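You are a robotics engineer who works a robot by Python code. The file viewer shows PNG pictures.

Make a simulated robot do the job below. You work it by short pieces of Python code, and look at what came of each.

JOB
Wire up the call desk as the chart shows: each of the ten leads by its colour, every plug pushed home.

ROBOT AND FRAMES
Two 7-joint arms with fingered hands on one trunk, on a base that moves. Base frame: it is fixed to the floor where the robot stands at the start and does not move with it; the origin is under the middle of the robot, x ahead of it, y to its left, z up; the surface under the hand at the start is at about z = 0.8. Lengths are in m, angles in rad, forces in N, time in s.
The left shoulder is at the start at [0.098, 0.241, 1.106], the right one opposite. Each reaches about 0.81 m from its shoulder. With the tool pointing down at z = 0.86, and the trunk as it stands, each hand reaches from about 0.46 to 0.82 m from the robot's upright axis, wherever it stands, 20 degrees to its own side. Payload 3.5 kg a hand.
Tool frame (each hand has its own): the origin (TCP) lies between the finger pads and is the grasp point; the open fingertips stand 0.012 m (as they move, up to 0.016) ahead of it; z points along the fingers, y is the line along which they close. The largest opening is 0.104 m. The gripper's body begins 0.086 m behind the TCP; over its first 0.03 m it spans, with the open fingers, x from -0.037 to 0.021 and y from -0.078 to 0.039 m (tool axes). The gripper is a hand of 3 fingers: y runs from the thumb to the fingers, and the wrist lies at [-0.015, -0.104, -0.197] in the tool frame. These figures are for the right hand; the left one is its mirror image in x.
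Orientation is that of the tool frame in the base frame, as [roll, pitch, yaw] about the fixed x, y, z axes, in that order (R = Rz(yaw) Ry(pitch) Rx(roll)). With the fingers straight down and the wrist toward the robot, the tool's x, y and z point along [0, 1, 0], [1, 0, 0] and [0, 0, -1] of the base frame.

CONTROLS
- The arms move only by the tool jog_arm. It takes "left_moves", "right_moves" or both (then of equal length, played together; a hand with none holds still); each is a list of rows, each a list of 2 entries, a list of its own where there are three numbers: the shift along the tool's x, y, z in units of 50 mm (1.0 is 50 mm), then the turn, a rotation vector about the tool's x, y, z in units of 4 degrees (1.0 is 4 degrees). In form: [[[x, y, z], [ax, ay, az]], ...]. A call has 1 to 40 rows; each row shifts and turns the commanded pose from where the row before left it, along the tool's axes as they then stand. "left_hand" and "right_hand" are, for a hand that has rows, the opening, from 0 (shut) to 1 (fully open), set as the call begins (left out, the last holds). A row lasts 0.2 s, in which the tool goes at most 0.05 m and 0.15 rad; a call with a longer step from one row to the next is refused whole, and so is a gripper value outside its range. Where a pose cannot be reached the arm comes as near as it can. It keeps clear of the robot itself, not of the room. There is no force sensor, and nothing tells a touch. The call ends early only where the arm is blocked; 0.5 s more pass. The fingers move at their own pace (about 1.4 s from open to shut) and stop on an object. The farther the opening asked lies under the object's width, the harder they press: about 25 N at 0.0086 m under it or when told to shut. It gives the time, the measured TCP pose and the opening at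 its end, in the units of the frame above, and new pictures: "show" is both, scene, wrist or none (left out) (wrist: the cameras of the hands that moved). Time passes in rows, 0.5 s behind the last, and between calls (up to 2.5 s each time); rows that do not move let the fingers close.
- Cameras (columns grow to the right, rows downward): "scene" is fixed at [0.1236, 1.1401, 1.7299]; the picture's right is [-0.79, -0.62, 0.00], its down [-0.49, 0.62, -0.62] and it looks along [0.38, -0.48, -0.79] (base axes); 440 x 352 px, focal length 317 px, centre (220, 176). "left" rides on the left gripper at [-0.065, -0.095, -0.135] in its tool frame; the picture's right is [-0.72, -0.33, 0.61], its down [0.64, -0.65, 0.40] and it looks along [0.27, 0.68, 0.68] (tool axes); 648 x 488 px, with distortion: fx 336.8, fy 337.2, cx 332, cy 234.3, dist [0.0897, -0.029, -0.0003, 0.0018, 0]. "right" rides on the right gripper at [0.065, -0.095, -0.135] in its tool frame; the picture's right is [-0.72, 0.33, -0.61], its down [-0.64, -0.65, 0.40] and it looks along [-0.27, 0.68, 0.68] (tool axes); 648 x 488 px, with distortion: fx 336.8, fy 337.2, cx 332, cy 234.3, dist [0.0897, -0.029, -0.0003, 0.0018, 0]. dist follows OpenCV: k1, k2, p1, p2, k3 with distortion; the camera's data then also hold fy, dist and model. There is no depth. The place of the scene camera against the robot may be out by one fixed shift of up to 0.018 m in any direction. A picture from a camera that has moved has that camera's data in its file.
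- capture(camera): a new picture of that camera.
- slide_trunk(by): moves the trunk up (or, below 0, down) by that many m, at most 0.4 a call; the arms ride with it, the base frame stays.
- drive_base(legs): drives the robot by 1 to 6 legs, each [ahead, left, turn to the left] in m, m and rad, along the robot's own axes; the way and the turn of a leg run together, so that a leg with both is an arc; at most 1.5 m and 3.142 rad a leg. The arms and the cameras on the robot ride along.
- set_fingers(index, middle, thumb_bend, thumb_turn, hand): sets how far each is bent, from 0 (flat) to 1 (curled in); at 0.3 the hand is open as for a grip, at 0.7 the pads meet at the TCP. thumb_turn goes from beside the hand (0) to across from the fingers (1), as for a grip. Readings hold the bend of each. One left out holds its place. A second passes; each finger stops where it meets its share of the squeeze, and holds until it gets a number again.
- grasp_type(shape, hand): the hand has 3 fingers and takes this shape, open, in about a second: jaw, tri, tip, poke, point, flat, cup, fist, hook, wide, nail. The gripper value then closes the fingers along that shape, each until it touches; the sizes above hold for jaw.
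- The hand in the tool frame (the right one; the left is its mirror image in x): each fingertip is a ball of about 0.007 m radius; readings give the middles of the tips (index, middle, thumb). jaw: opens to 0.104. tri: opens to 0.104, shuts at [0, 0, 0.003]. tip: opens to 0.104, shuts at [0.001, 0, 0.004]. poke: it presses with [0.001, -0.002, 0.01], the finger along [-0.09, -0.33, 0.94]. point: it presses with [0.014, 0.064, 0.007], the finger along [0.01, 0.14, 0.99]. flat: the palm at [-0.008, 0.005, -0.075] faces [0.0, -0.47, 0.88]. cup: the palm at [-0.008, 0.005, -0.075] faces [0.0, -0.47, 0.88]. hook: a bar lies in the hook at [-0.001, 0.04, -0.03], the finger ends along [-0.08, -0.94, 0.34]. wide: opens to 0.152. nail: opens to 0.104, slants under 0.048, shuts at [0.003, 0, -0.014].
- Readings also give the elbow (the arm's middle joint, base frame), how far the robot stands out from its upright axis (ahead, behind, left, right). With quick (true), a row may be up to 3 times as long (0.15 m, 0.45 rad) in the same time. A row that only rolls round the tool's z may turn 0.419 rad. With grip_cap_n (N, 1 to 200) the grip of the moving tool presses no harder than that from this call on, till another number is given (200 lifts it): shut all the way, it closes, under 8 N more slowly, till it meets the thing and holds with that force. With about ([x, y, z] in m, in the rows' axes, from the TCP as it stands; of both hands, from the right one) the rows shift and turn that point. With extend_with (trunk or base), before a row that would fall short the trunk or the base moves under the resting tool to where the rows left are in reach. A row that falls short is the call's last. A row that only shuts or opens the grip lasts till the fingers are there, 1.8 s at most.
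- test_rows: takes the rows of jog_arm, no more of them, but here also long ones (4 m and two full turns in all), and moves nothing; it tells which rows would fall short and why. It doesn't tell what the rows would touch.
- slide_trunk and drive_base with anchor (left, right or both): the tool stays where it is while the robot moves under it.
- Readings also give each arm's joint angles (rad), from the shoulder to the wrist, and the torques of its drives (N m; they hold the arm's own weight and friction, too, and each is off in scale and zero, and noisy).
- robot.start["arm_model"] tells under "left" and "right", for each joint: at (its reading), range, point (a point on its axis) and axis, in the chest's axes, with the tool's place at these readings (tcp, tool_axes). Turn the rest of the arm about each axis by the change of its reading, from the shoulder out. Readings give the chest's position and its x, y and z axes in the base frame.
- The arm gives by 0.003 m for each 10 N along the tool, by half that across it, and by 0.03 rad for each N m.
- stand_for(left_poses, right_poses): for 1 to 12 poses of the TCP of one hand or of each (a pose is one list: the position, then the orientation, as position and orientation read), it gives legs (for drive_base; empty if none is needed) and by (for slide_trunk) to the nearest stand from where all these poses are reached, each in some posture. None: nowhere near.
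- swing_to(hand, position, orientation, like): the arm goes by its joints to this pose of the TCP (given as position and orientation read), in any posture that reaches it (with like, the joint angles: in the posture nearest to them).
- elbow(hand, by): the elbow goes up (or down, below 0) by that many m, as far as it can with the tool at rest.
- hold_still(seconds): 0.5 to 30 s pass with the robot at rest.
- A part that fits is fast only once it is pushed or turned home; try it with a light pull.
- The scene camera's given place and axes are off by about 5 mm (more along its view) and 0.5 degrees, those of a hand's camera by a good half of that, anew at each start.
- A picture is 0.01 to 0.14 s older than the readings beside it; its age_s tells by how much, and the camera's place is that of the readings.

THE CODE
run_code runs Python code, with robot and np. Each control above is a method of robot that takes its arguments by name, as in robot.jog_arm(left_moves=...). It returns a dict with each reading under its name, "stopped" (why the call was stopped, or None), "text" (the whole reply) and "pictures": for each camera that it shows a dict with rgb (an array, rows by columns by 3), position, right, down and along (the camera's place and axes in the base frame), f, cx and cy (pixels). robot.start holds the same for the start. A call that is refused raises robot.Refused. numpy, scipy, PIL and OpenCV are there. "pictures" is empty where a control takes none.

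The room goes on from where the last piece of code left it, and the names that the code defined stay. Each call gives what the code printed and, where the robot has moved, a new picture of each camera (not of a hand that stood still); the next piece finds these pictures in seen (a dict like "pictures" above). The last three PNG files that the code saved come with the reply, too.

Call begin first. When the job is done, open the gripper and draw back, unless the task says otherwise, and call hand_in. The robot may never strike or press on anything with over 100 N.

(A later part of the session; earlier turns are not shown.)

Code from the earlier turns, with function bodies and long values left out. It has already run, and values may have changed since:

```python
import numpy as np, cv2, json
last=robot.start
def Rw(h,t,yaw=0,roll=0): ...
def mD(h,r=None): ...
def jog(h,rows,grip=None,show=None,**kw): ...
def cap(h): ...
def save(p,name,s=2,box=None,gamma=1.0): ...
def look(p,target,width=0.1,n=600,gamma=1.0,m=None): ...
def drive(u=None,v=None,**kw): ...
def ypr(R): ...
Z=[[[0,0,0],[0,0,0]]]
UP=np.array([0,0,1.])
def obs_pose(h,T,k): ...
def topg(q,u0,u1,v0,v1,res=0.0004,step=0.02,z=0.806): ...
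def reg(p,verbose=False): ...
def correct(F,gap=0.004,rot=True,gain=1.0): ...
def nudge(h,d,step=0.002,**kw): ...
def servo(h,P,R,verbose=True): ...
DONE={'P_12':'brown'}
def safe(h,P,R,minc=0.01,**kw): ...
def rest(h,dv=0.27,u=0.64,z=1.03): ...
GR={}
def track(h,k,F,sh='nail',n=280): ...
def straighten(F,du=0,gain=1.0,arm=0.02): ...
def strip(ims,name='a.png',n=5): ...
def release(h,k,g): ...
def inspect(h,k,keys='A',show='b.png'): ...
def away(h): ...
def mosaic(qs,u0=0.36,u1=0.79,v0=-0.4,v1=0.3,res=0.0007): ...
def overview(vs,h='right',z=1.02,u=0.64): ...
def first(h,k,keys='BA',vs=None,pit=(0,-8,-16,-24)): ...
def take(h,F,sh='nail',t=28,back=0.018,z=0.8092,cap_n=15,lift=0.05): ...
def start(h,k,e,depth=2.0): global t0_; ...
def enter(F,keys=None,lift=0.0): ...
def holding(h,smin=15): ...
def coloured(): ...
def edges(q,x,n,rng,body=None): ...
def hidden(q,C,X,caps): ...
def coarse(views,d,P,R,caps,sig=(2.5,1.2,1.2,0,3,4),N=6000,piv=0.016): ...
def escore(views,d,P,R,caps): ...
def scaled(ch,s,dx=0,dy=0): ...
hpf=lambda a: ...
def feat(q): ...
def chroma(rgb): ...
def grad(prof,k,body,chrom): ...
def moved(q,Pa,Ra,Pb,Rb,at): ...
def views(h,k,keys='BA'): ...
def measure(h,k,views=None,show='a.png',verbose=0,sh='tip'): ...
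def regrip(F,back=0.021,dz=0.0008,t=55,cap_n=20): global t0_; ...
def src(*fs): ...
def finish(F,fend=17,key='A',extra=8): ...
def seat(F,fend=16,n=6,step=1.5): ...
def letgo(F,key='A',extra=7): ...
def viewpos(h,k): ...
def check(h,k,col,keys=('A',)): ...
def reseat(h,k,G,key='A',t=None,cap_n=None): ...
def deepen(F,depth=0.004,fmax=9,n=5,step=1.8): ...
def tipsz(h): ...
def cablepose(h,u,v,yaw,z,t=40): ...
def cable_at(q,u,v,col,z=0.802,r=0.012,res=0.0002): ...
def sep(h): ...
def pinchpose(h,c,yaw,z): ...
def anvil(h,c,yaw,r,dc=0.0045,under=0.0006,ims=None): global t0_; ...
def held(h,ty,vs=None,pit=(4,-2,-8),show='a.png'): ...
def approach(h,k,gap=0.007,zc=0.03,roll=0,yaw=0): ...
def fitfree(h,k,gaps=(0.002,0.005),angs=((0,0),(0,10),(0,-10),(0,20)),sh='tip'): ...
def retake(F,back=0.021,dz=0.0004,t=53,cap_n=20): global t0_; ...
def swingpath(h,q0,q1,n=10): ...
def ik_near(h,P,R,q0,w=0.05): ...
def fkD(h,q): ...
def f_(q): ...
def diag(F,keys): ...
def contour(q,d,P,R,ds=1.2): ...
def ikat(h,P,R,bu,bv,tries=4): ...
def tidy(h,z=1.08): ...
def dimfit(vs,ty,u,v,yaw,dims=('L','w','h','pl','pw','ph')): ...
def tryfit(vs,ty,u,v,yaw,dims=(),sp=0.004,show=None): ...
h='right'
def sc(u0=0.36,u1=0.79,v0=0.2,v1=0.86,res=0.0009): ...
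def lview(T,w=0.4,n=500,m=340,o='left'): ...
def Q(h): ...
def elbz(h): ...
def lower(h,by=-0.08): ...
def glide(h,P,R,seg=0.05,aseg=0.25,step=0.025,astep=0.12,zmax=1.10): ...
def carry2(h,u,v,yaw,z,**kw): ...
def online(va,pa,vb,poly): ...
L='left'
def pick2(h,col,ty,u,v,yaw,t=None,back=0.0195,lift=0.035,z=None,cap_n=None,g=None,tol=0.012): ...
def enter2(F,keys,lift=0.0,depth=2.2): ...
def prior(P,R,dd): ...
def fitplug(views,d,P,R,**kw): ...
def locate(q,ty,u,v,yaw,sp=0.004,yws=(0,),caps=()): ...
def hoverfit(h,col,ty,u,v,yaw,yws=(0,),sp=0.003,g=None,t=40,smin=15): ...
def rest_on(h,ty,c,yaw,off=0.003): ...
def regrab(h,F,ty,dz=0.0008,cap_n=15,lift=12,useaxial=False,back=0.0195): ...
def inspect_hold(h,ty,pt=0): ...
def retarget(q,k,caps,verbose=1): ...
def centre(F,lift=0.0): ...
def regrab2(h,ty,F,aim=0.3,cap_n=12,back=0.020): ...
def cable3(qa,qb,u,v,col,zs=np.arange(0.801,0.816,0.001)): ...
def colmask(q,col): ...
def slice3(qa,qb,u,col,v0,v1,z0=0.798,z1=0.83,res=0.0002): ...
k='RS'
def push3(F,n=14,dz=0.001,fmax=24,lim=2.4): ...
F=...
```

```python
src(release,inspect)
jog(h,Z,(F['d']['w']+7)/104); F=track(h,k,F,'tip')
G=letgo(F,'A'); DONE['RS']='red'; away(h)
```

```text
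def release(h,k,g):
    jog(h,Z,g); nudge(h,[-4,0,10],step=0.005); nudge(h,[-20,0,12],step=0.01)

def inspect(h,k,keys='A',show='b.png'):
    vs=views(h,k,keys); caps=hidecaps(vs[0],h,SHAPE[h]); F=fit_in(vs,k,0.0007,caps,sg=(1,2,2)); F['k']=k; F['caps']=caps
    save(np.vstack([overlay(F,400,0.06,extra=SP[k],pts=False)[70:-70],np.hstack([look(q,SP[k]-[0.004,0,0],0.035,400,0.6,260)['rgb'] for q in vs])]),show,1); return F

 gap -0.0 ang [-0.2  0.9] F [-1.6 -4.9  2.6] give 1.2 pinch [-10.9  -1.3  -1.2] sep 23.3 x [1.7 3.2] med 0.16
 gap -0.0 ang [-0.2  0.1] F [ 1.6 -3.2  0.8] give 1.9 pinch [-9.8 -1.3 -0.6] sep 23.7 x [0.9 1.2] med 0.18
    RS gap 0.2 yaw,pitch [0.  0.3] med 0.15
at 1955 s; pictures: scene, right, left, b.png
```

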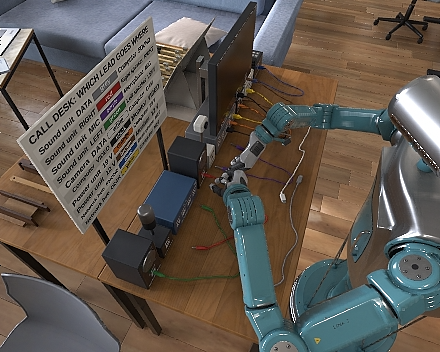

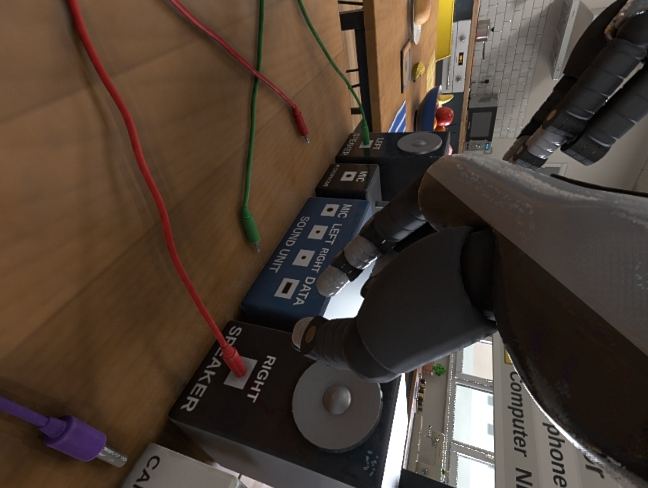

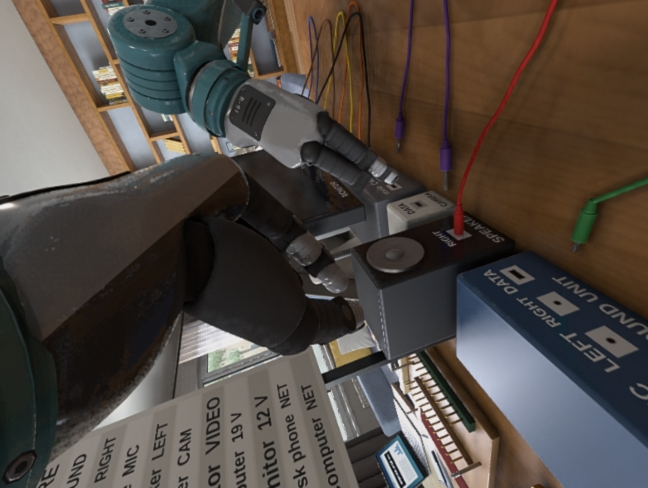

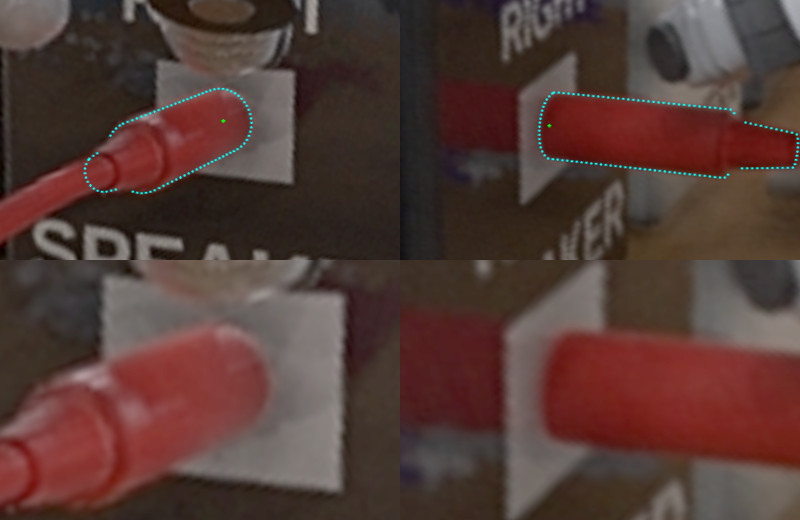

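```python
rest(L); drive(0.085,0.57); rest(L); tidy(h,1.03)
qs=overview([0.45])
save(topg(qs[0],0.44,0.80,0.34,0.84,0.0005,0.04),'a.png',1)
```

```text
base [0.0869 0.5697 0.0003]
right q [1.424, 0.627, -1.164, 1.922, 1.031, -0.983, -0.559] elbow [0.433  0.1732 1.0203]
at 1962 s; pictures: scene, right, left, a.png
```

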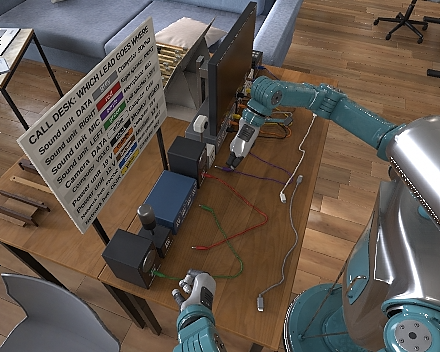

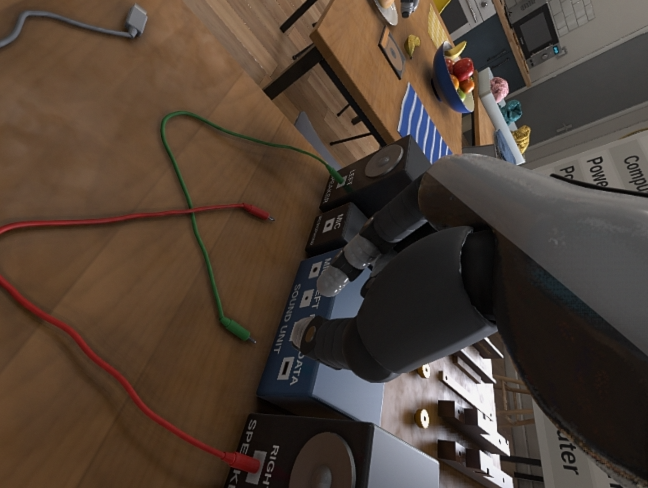

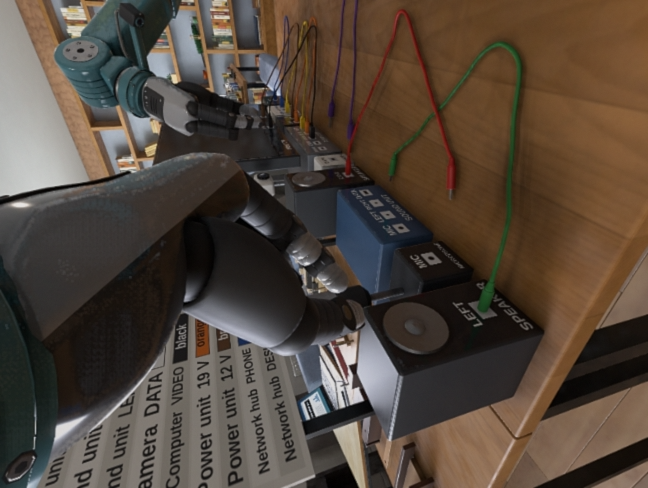

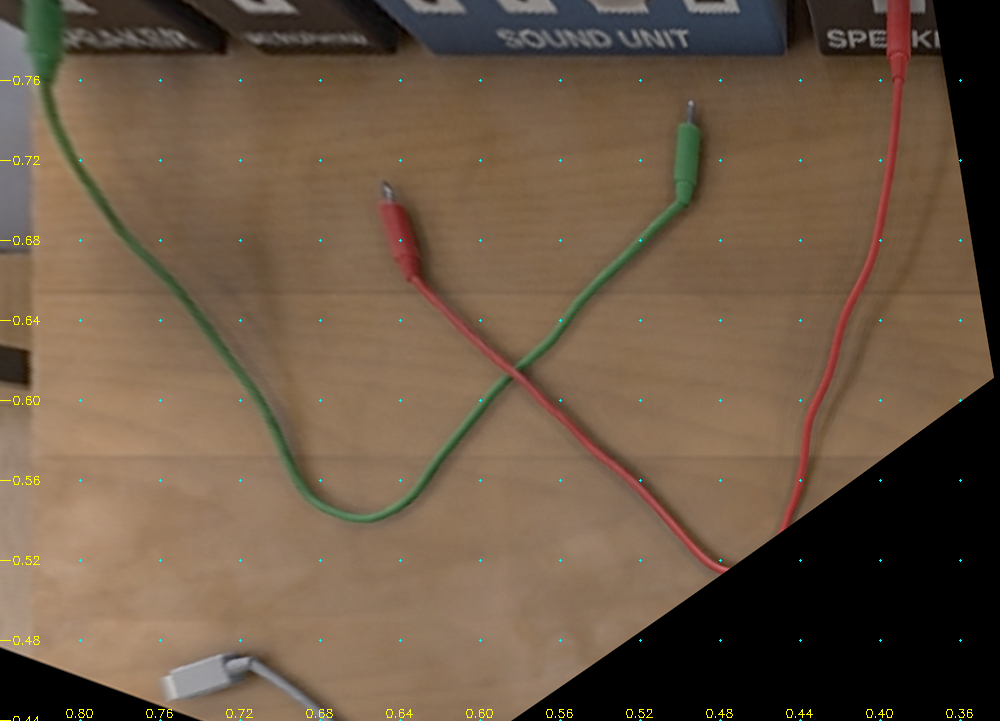

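```python
F,q=hoverfit(h,'red','j35',0.697,0.644,14)
take(h,F,sh='tip',t=54,back=0.019,z=0.8062,cap_n=6,lift=0.03)
if holding(h) if 0 else sep(h)>17:
    glide(h,*pinchpose(h,np.array([0.725,0.56]),12,0.85)); glide(h,*pinchpose(h,np.array([0.733,0.457]),0,0.84)); print(sep(h),Q(h))
    q=reg(cap(h)); save(lview([0.68,0.5,0.81],0.35,700,450),'a.png',1)
```

```text
j35 score 46 [0.6971 0.6454 0.8051] yaw 17.0 med 0.24
tips z [0.806  0.8088]
sep closed 21.7 lifted 21.1 [  1.2   8.1   5.3  -1.2 -12.7   2.7]
22.011133546457803 [ 1.141  0.738 -1.143  1.731  0.951 -0.489 -0.939]
at 1977 s; pictures: scene, right, c.png, a.png
```

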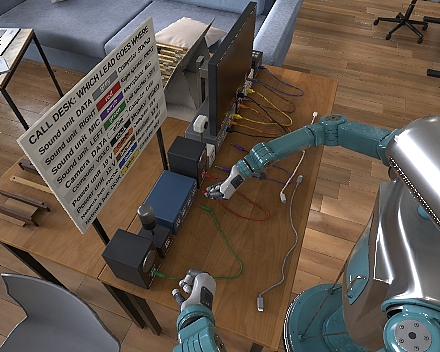

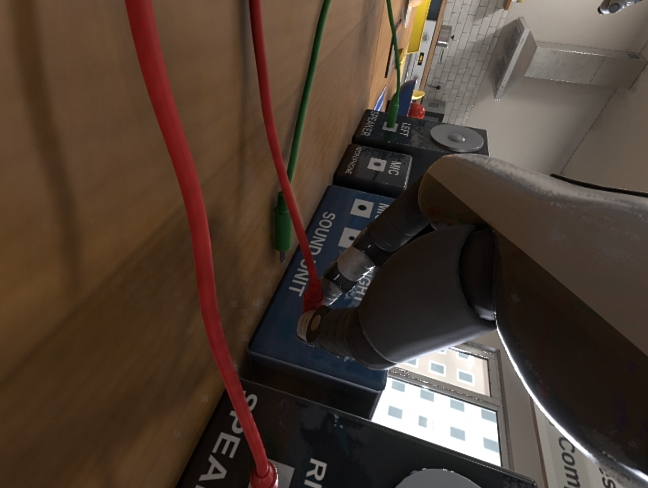

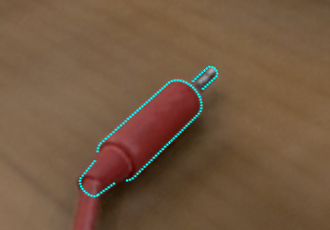

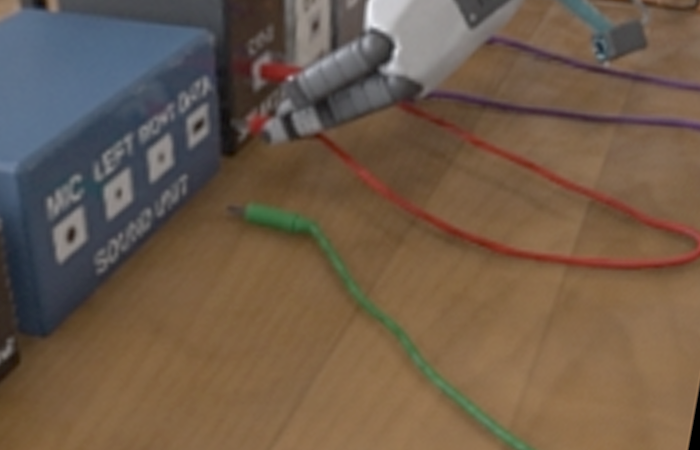

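```python
P,R=pinchpose(h,np.array([0.733,0.458]),0,0.8085); safe(h,P+UP*0.006,R,step=0.012); servo(h,P,R,False); print(tipsz(h))
jog(h,Z,17/104); nudge(h,[0,0,15],step=0.005); nudge(h,[-10,0,40],step=0.015)
F,q=hoverfit(h,'green','j35',0.7375,0.4945,-2)
safe(h,[0.64,0.40,0.96],Rw(h,15,-10)); q2=reg(cap(h)); save(topg(q2,0.54,0.80,0.36,0.66,0.0004,0.02),'a.png',1)
```

```text
[[0.7338 0.4685 0.8073]
 [0.733  0.4466 0.8088]]
j35 score 44 [0.7368 0.497  0.8051] yaw -4.9 med 0.3
at 1985 s; pictures: scene, right, c.png, a.png
```

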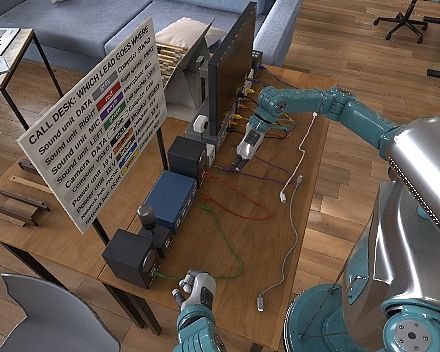

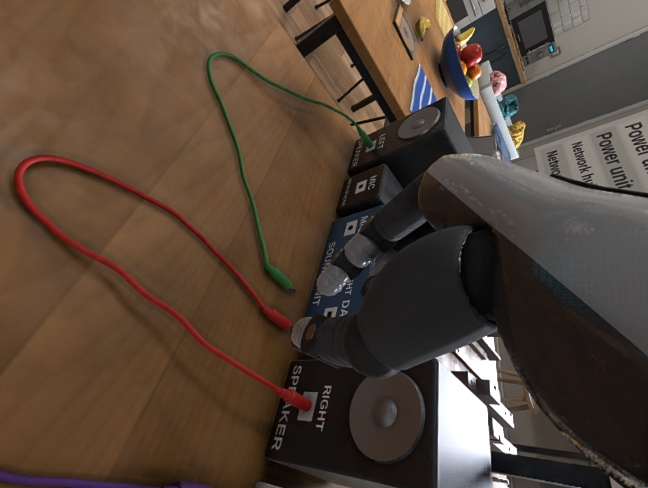

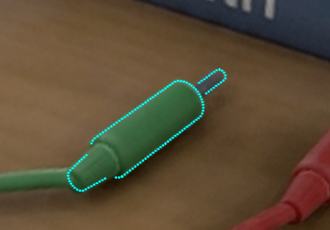

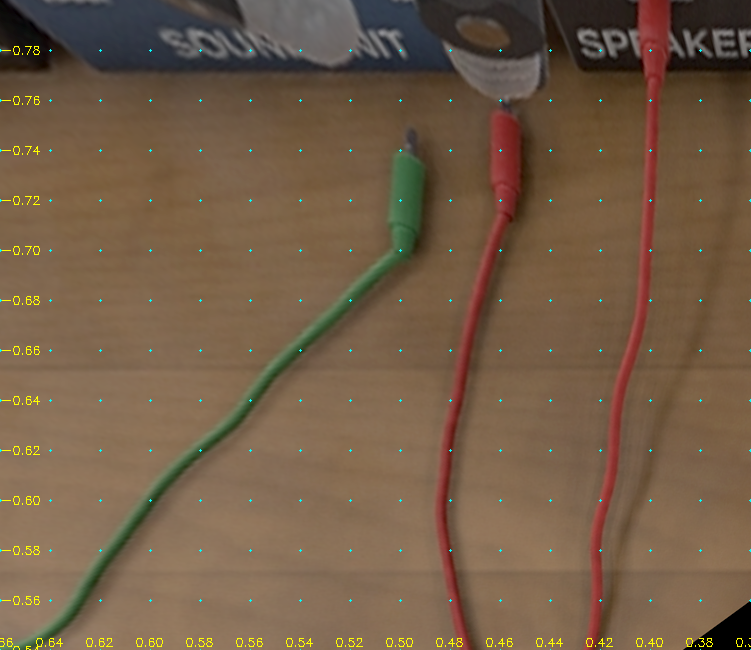

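```python
F,q=hoverfit(h,'green','j35',0.7368,0.497,-4)
take(h,F,sh='tip',t=54,back=0.019,z=0.8062,cap_n=6,lift=0.02)
c=np.array([0.672,0.470]); yaw=17
glide(h,*pinchpose(h,c,yaw,0.828))
glide(L,*obs_pose(L,np.array([c[0]+0.04,c[1]+0.02,0.815]),'A'))
q=reg(cap(h)); ql=reg(cap(L)); print(sep(h))
save(look(ql,[c[0],c[1],0.815],0.25,700,0.7,450)['rgb'],'a.png',1)
for u_ in (0.692,0.682,0.672,0.662,0.652): print(slice3(q,ql,u_,'red',0.45,0.49,z1=0.815),cable_at(q2,u_,0.47,'red'))
```

```text
j35 score 49 [0.7369 0.497  0.8051] yaw -4.9 med 0.25
tips z [0.806  0.8085]
sep closed 20.6 lifted 21.3 [  1.8   8.9   4.   -0.1 -12.3   2.6]
21.855891654197045
[ 0.692   0.4635  0.8029 66.44  ] (array([0.6916, 0.4686]), np.float64(-16.199482929668765), np.float64(4.612730132972379))
[ 0.682   0.466   0.8017 82.8   ] (array([0.6823, 0.4711]), np.float64(-15.202241145965392), np.float64(4.677397694317991))
[ 0.672   0.4689  0.8011 71.52  ] (array([0.6728, 0.4735]), np.float64(-13.382169111971129), np.float64(4.6242537371441745))
[ 0.662   0.4729  0.8009 61.72  ] (array([0.6631, 0.4756]), np.float64(-11.344713047974118), np.float64(4.53536849001283))
[ 0.652   0.4768  0.8013 39.52  ] (array([0.6532, 0.4774]), np.float64(-9.473147886890683), np.float64(4.4481029037883735))
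at 2003 s; pictures: scene, right, left, c.png, a.png
```

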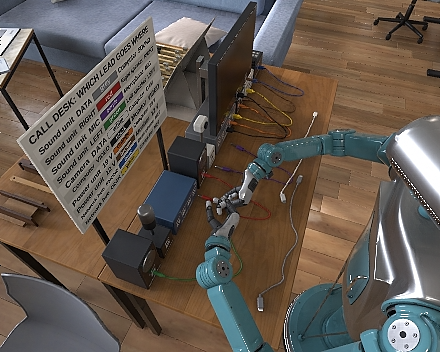

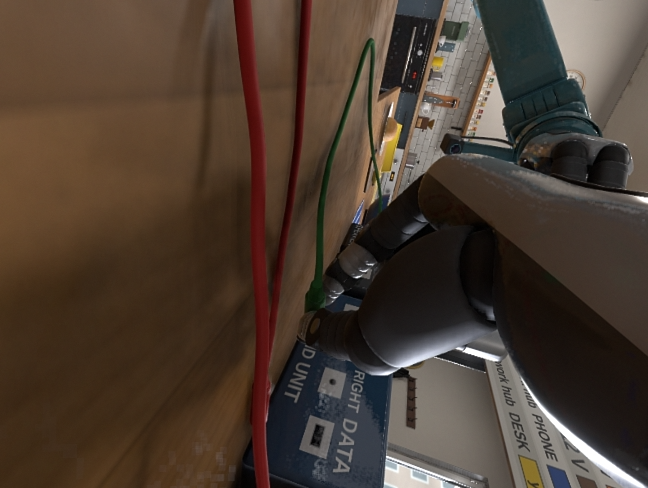

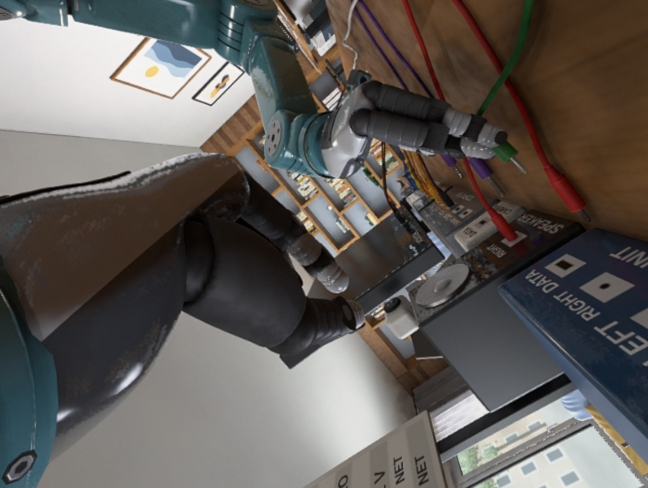

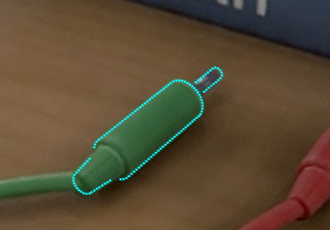

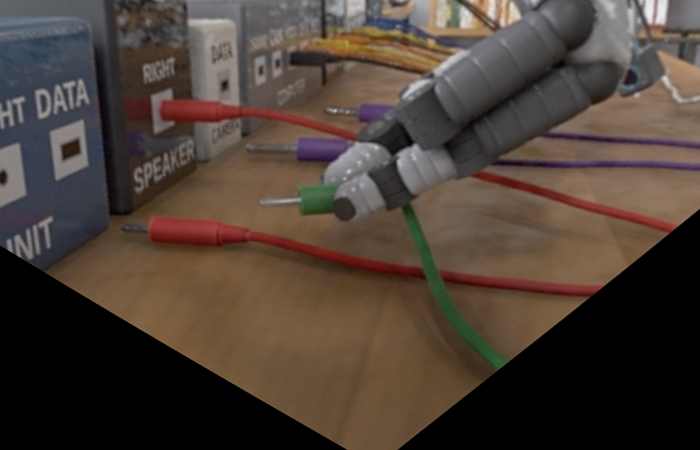

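```python
for u_ in (0.682,0.672,0.662): print(slice3(q2,ql,u_,'red',0.45,0.49,z1=0.815))
s=slice3(q2,ql,0.671,'red',0.45,0.49,z1=0.815); c=s[:2]
assert abs(c[1]-0.4735)<0.003 and s[2]<0.8045
F=rest_on(h,'j35',c,yaw); print(F['P'],ypr(F['R']),F['pinch'])
```

```text
[ 0.682   0.4703  0.8035 25.56  ]
[ 0.672   0.4733  0.8026 26.64  ]
[ 0.662   0.476   0.8017 24.68  ]
sep on cable 21.9 [0.8123 0.8128]
tip [0.7028 0.4803 0.7999] ypr [10.3 14.6  0.2] sd [0.24 0.5  0.19 0.25 0.85] pinch in plug [-20.2  -1.8   4.4] med 0.14
[0.6894 0.4779 0.8035] [10.3 14.6  0.2] [-20.1976  -1.8486   4.3957]
at 2005 s; pictures: scene, right, a.png
```

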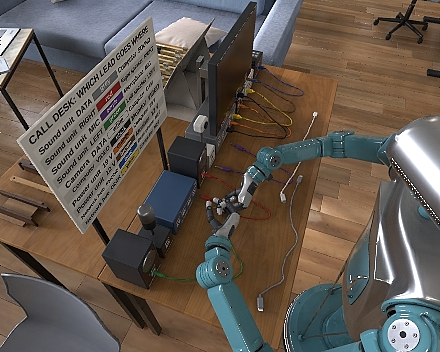

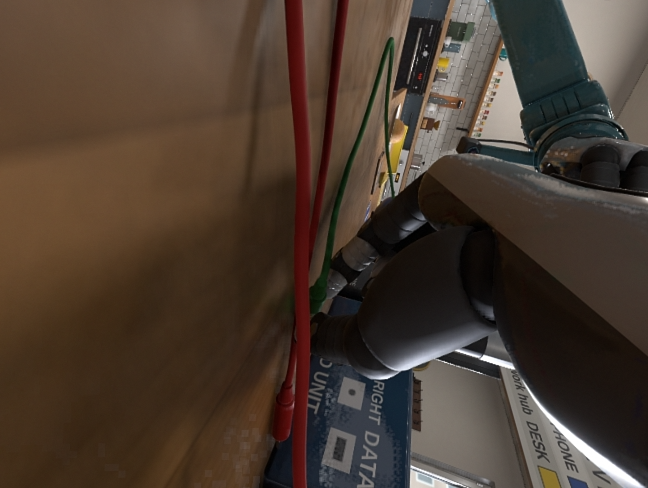

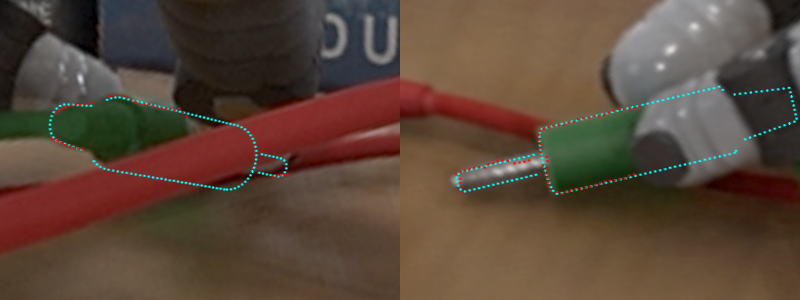

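```python
F=regrab2(h,'j35',F,aim=0.6); print(F['pinch'],sep(h),GR[h])
```

```text
tip [0.7064 0.483  0.8033] ypr [12.8  7.4  2.3] sd [0.25 0.53 0.24 0.35 0.92] pinch in plug [-23.3  -0.3   0.5] med 0.17
 axis 0.8085 open tips 0.8094 closed 0.8086 offset 0.5 sep 18.5
tip [0.7062 0.4831 0.8143] ypr [13.6  8.7  2.5] sd [0.26 0.52 0.23 0.31 0.91] pinch in plug [-22.8   0.2   0.6] med 0.14
sep 18.5 {'sh': 'tip', 't': 52.7, 'back': np.float64(0.022767772260015525), 'drop': np.float64(0.0005564527110839026)}
[-22.7678   0.1534   0.5565] 18.498918887329605 {'sh': 'tip', 't': 52.7, 'back': np.float64(0.022767772260015525), 'drop': np.float64(0.0005564527110839026)}
at 2010 s; pictures: scene, right, b.png
```

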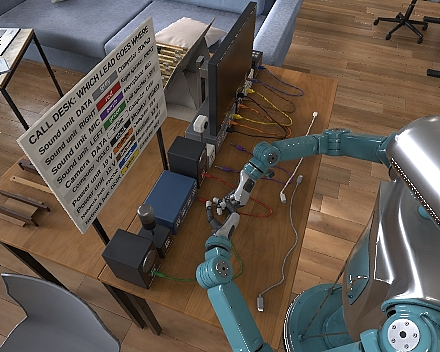

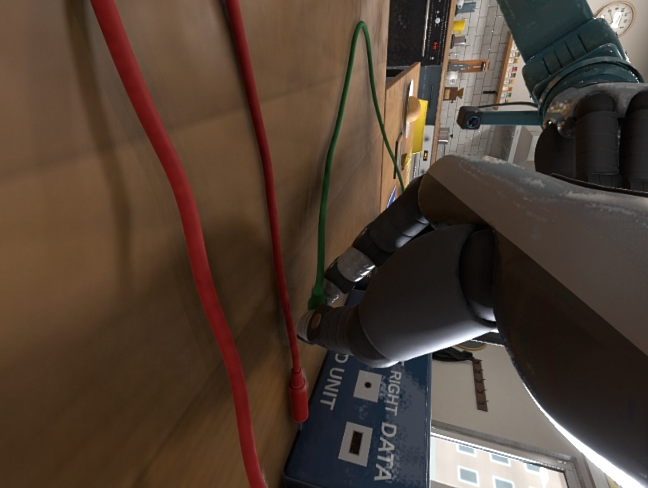

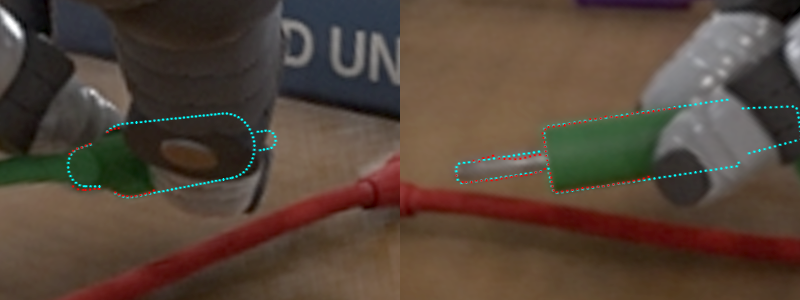

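```python
k='S_LEFT'
P=mD(L)[0]; glide(L,[0.66,P[1]+0.17,1.03],Rw(L,55,-15))
carry2(h,0.73,0.55,0,0.842)
approach(h,k,zc=0); F=first(h,k,['B','A'],pit=(4,-2,-8))
```

```text
sep 20.5 [ 0.911  0.401 -0.857  1.77   0.651 -0.805 -0.932] elbow z 0.8966
hand shift between views [ 0.15 -0.49  0.02]
scores [(60, -1), (58, -1), (57, -1)]
tip [0.7706 0.5586 0.8385] ypr [ 1.6 -0.7  2.1] sd [0.07 0.16 0.1  0.21 0.36] pinch in plug [-23.8  -1.5   1.6] med 0.14
==> tip - socket (mm) [-3.84  0.13 -1.46] n [10, 10, 10]
at 2024 s; pictures: scene, right, left, a.png
```

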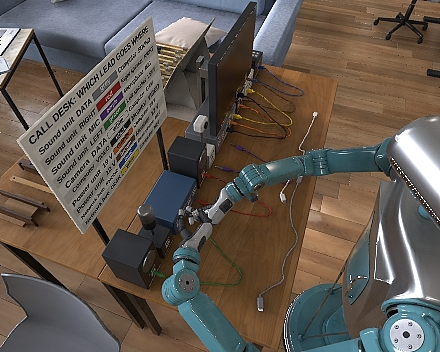

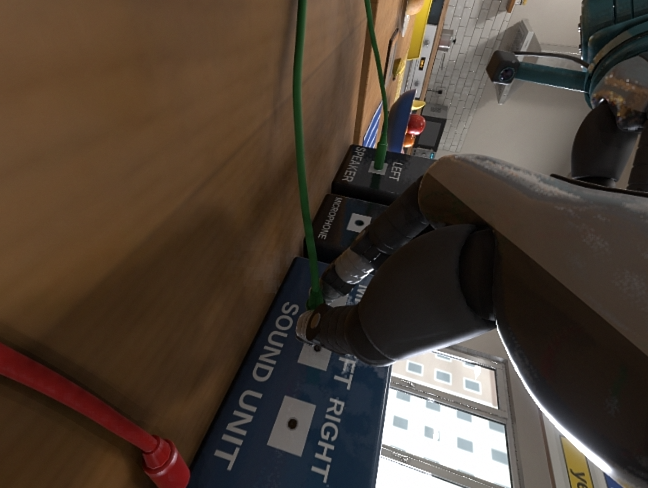

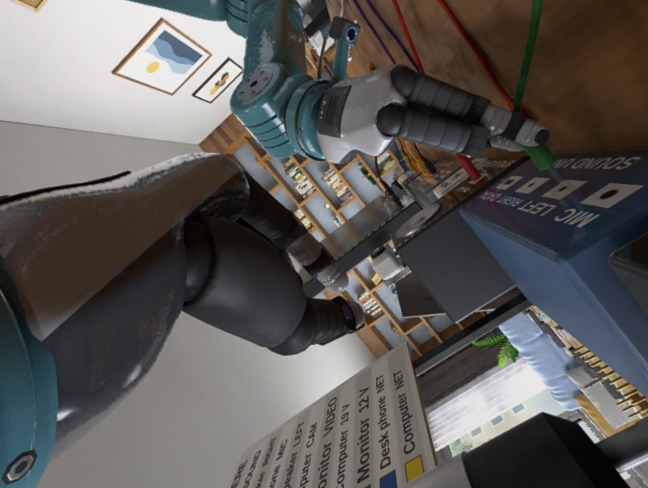

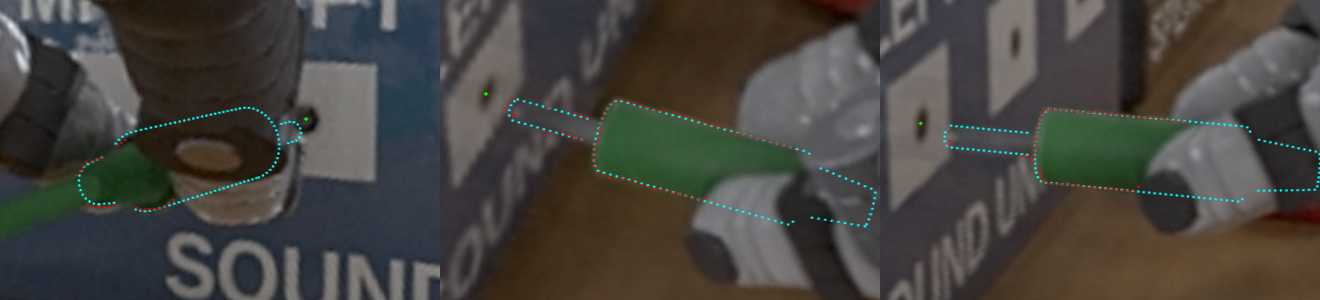

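```python
F=enter2(F,['B','A'],depth=2.8)
if F['in']: F=deepen(F,0.0075,fmax=8)
print(F['gap'],F['f'],F['pinch'])
```

```text
hand shift between views [-0.03 -0.31  0.3 ]
tip [0.7691 0.5582 0.8403] ypr [-1.  -0.4  1.9] sd [0.06 0.14 0.09 0.21 0.35] pinch in plug [-23.6  -1.7   1.4] med 0.14
==> tip - socket (mm) [-5.34 -0.24  0.33] n [11, 10, 10]
  bias spread [-0.4  0.2 -0.1  0.   0.3 -0.1  0.1 -0.1] plate shift [0. 0. 0.] [11, 11, 11, 11]
 gap 11.2 ang [ 0.2 -0.3] F [ 1.  -0.3 -0.1] give -1.3 pinch [-23.9  -1.    1.2] sep 18.9 x [ 1.4 -0.1] med 0.09
in
 gap 10.1 ang [0.4 0.4] F [ 1.4 -1.2  0.6] give -1.1 pinch [-23.   -0.6   0.8] sep 18.7 x [ 1.4 -0.2] med 0.10
 gap 9.1 ang [-0.4  0.8] F [3.7 0.2 0. ] give -0.3 pinch [-23.4  -1.3   1.2] sep 19.2 x [ 1.4 -0.7] med 0.08
 gap 7.1 ang [0.4 0.6] F [ 3.  -0.3 -0.1] give -0.5 pinch [-23.2  -0.7   1. ] sep 18.8 x [ 1.4 -0.2] med 0.12
 gap 5.8 ang [0.1 0.5] F [ 4.5 -0.8  0.5] give -0.5 pinch [-22.6  -0.7   1. ] sep 18.8 x [ 1.4 -0.2] med 0.14
0.005794184882907283 [ 4.5 -0.8  0.5] [-22.6466  -0.6897   0.9995]
at 2034 s; pictures: scene, right, b.png, a.png
```

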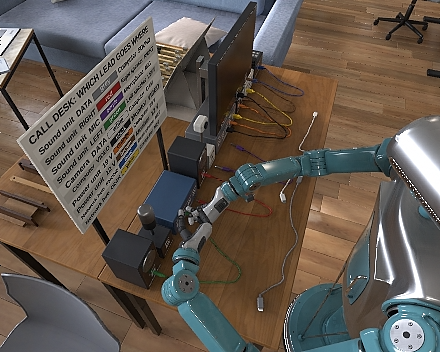

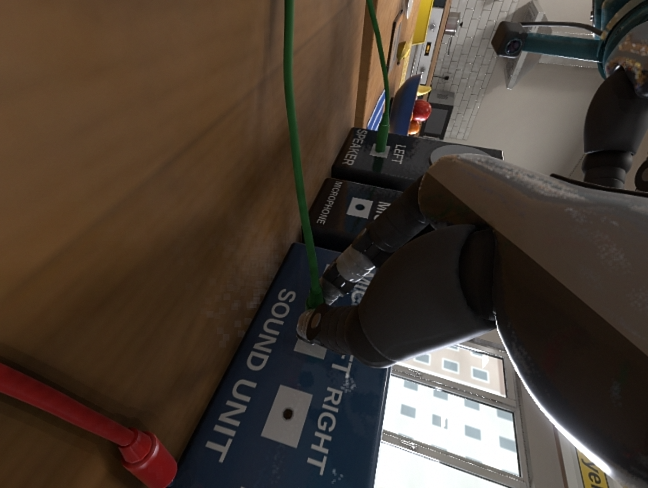

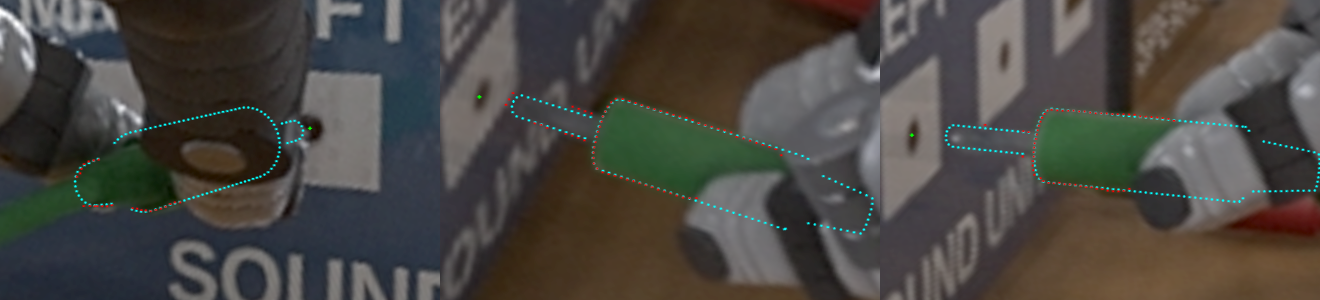

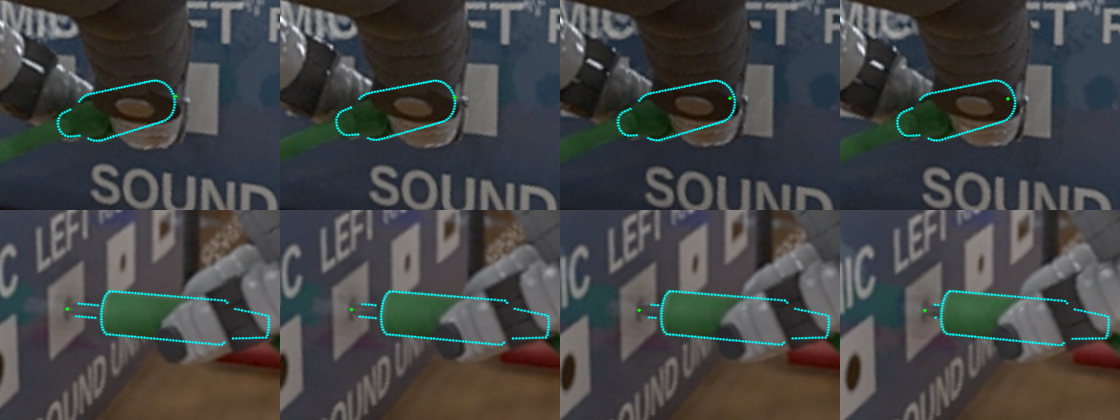

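```python
jog(h,Z,0.0,grip_cap_n=18); F=track(h,k,F,'tip'); F=push3(F,dz=0.0006)
if F['home']: F=seat(F,13,n=3)
print(F['gap'],F['f'],F['pinch'],F['ang'])
```

```text
gap 5.7 ang [0.6 0.1] F [ 4.6 -0.4  0.4] give -0.8 pinch [-22.9  -0.6   1.8] sep 19.0 x [ 1.9 -1.2] med 0.15
 gap 5.5 ang [-0.3 -1. ] F [ 7.9  0.4 -0.4] give 0.7 pinch [-22.2  -1.5   0.4] sep 17.7 x [1.9 0.3] med 0.19
 gap 5.0 ang [0.1 0.8] F [ 7.1 -1.7  0.9] give 2.1 pinch [-22.1  -1.3   0.5] sep 17.7 x [1.9 0.3] med 0.18
 gap 4.2 ang [-1.3  0.8] F [10.1 -0.8  0.6] give 2.7 pinch [-21.4  -1.4   0.8] sep 17.7 x [1.9 0.3] med 0.16
 gap 1.3 ang [-1.  -0.9] F [ 8.3 -1.2  0.4] give 2.3 pinch [-21.9  -1.7   0.8] sep 17.7 x [1.9 0.3] med 0.13
 gap 0.2 ang [ 1.1 -0. ] F [10.7 -0.8 -0.5] give 2.7 pinch [-21.5  -1.2   0.6] sep 17.7 x [1.9 0.3] med 0.21
 gap 0.2 ang [-0.4 -0.1] F [11.4 -0.6  0.7] give 3.6 pinch [-21.2  -1.4   0.8] sep 17.7 x [1.9 0.3] med 0.21
 gap 0.1 ang [-0.1 -0.2] F [15.6  0.9 -0.8] give 4.7 pinch [-20.8  -1.2   0.7] sep 17.7 x [1.9 0.3] med 0.15
0.00012937512770549997 [15.6  0.9 -0.8] [-20.812   -1.1894   0.7282] [-0.1 -0.2]
at 2039 s; pictures: scene, right, a.png
```

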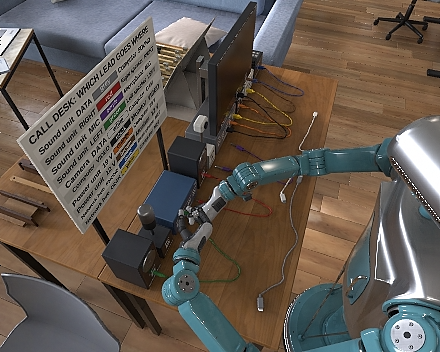

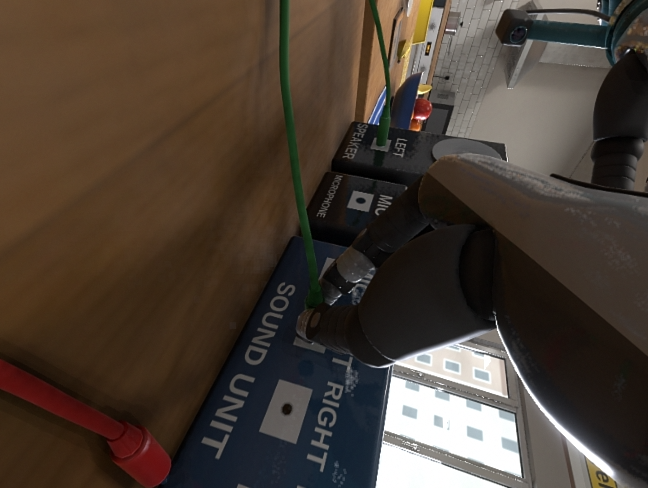

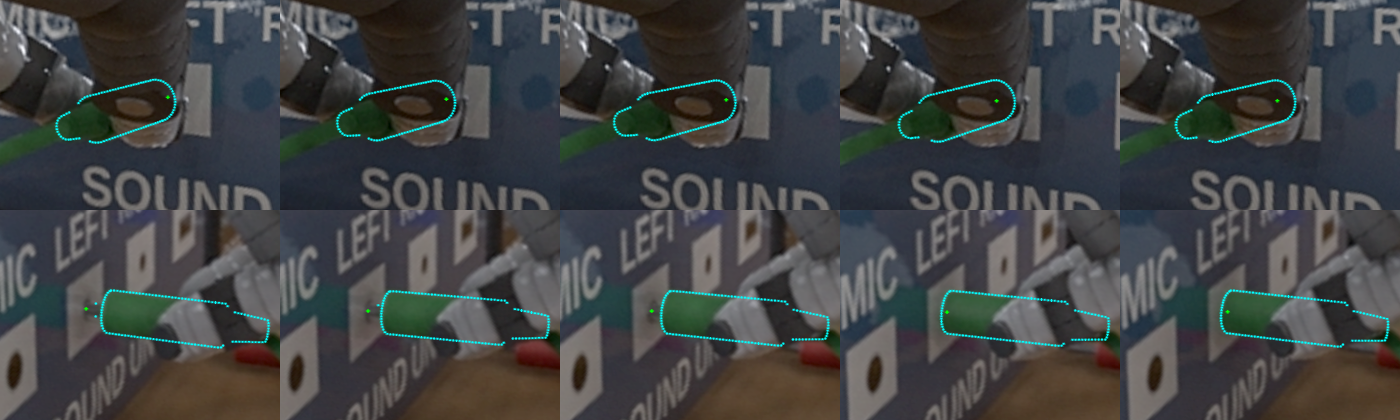

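```python
G=letgo(F,'A'); DONE['S_LEFT']='green'; away(h)
rest(L); drive(0.07,0.43); rest(L); tidy(h,1.03)
qs=overview([0.30,0.15])
save(mosaic(qs,0.40,0.79,0.10,0.66,0.0005),'a.png',1)
```

```text
gap 0.1 ang [-0.3 -0.2] F [ 9.  -0.7 -0.1] give 2.4 pinch [-21.4  -1.3   0.6] sep 17.7 x [1.9 0.3] med 0.17
    S_LEFT gap 0.2 yaw,pitch [ 0.1 -1.2] med 0.17
base [0.0676 0.4283 0.0003]
right q [1.489, 0.524, -1.251, 1.871, 0.97, -0.965, -0.45] elbow [0.4349 0.0609 1.0325]
at 2055 s; pictures: scene, right, left, b.png, a.png
```

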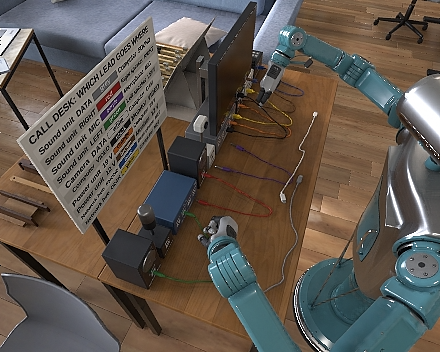

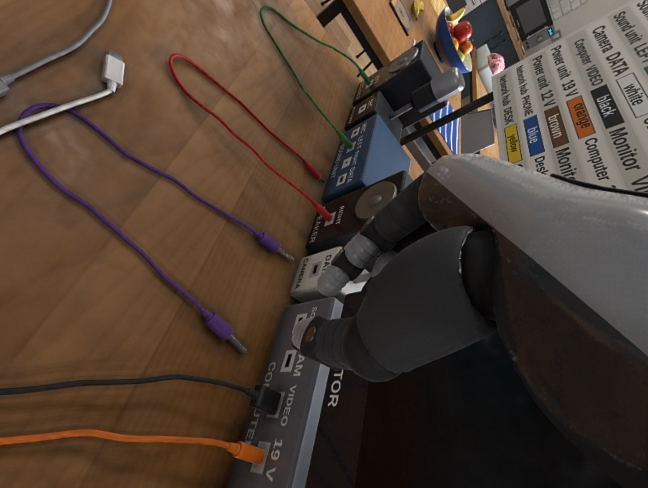

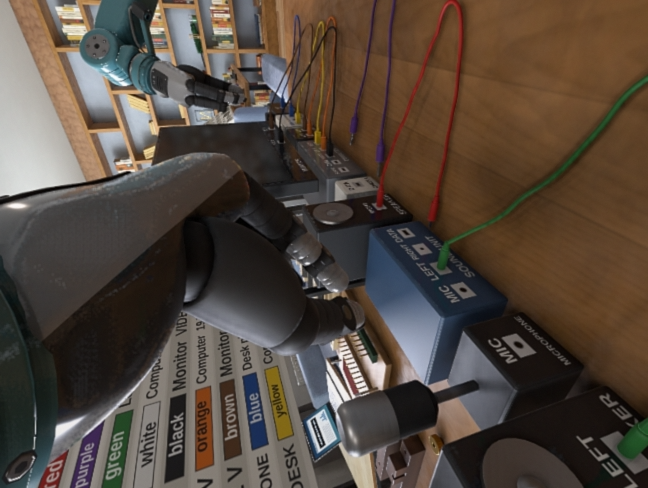

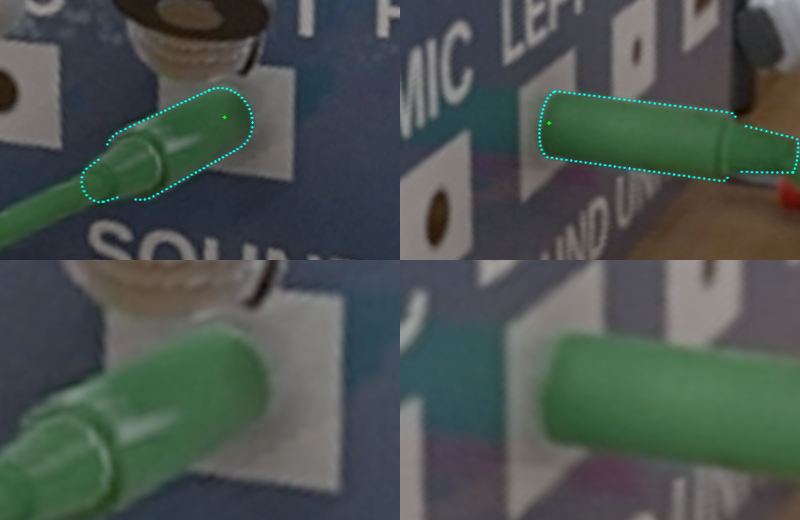

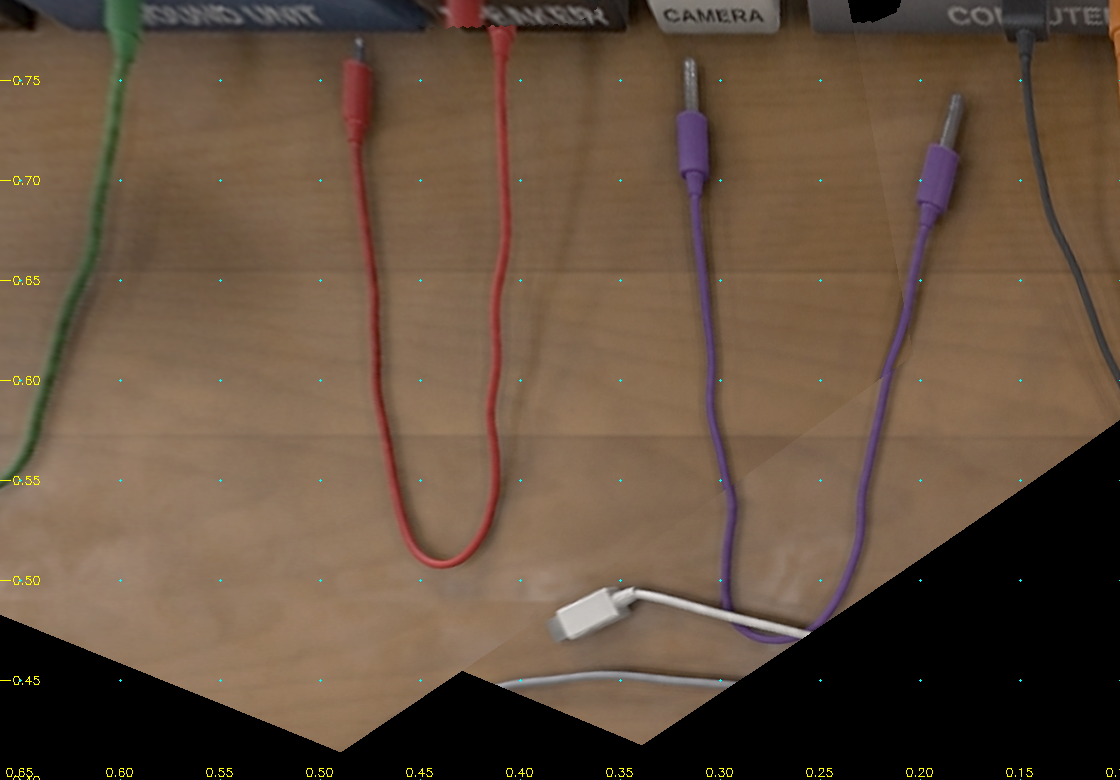

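```python
q2=qs[0]
glide(h,[0.66,0.42,0.98],Rw(h,30,0))
F,q=hoverfit(h,'red','j35',0.7585,0.481,-1)
take(h,F,sh='tip',t=54,back=0.019,z=0.8062,cap_n=6,lift=0.015)
assert sep(h)>17
glide(h,*pinchpose(h,np.array([0.71,0.47]),-5,0.865)); glide(h,*pinchpose(h,np.array([0.68,0.36]),-20,0.865))
c=np.array([0.660,0.3095]); yaw=-24
glide(h,*pinchpose(h,c,yaw,0.828))
glide(L,*obs_pose(L,np.array([c[0]+0.055,c[1]+0.02,0.818]),'A'))
q=reg(cap(h)); ql=reg(cap(L)); print(sep(h),Q(h))
save(look(ql,[c[0],c[1],0.815],0.25,700,0.7,450)['rgb'],'a.png',1)
for u_ in (0.67,0.66,0.65): print(slice3(q,ql,u_,'purple',0.29,0.33,z1=0.812),slice3(q2,ql,u_,'purple',0.29,0.33,z1=0.812))
```

```text
j35 score 50 [0.7562 0.4801 0.8051] yaw -2.1 med 0.35
tips z [0.8072 0.808 ]
sep closed 20.3 lifted 21.1 [  1.3  10.4   3.4  -0.9 -10.6   3.3]
20.334699407662754 [ 0.909  0.67  -1.066  2.051  0.075 -0.976 -0.155]
[ 0.67    0.3101  0.8065 13.96  ] [ 0.67    0.3106  0.8067 15.    ]
[ 0.66    0.3093  0.8053 13.6   ] [ 0.66    0.3096  0.8054 14.44  ]
[ 0.65    0.3084  0.8038 12.6   ] [ 0.65    0.3088  0.804  13.2   ]
at 2082 s; pictures: scene, right, left, c.png, a.png
```

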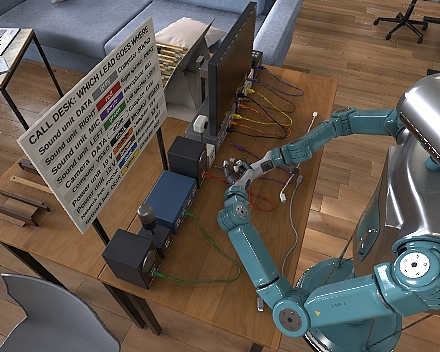

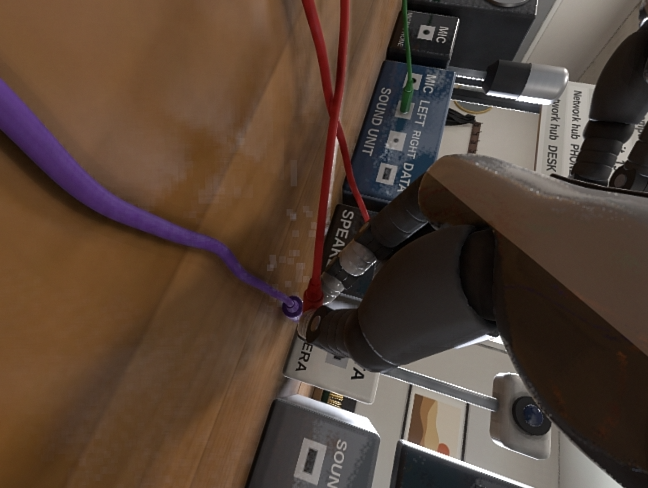

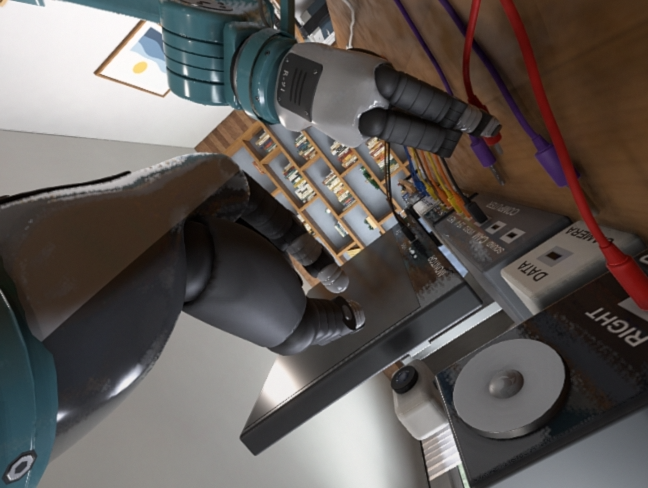

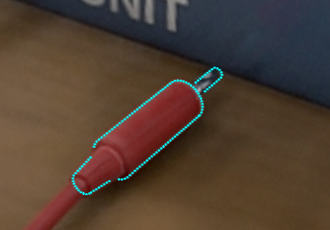

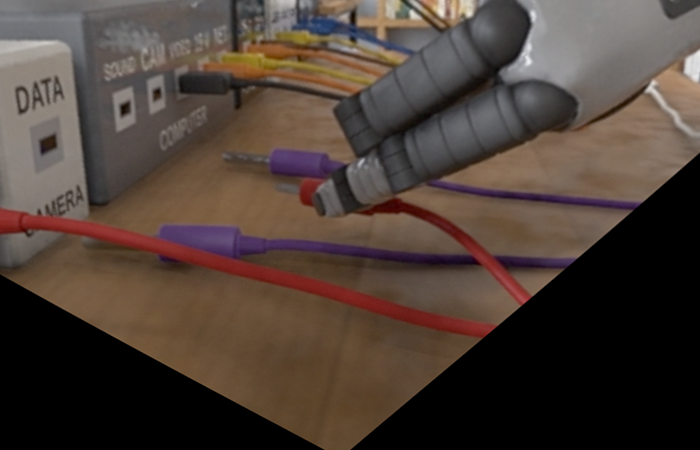

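```python
c=np.array([0.648,0.3087]); yaw=-22
glide(h,*pinchpose(h,c,yaw,0.824))
F=rest_on(h,'j35',c,yaw,off=0.0037); print(F['P'],ypr(F['R']),F['pinch'])
```

```text
sep on cable 20.3 [0.8116 0.8135]
tip [0.6724 0.2874 0.8017] ypr [-41.4  15.1  -2.5] sd [0.36 0.32 0.16 0.14 1.19] pinch in plug [-19.   -0.2   2.4] med 0.14
[0.6622 0.2963 0.8053] [-41.4  15.1  -2.5] [-19.0416  -0.1854   2.4025]
at 2085 s; pictures: scene, right, a.png
```

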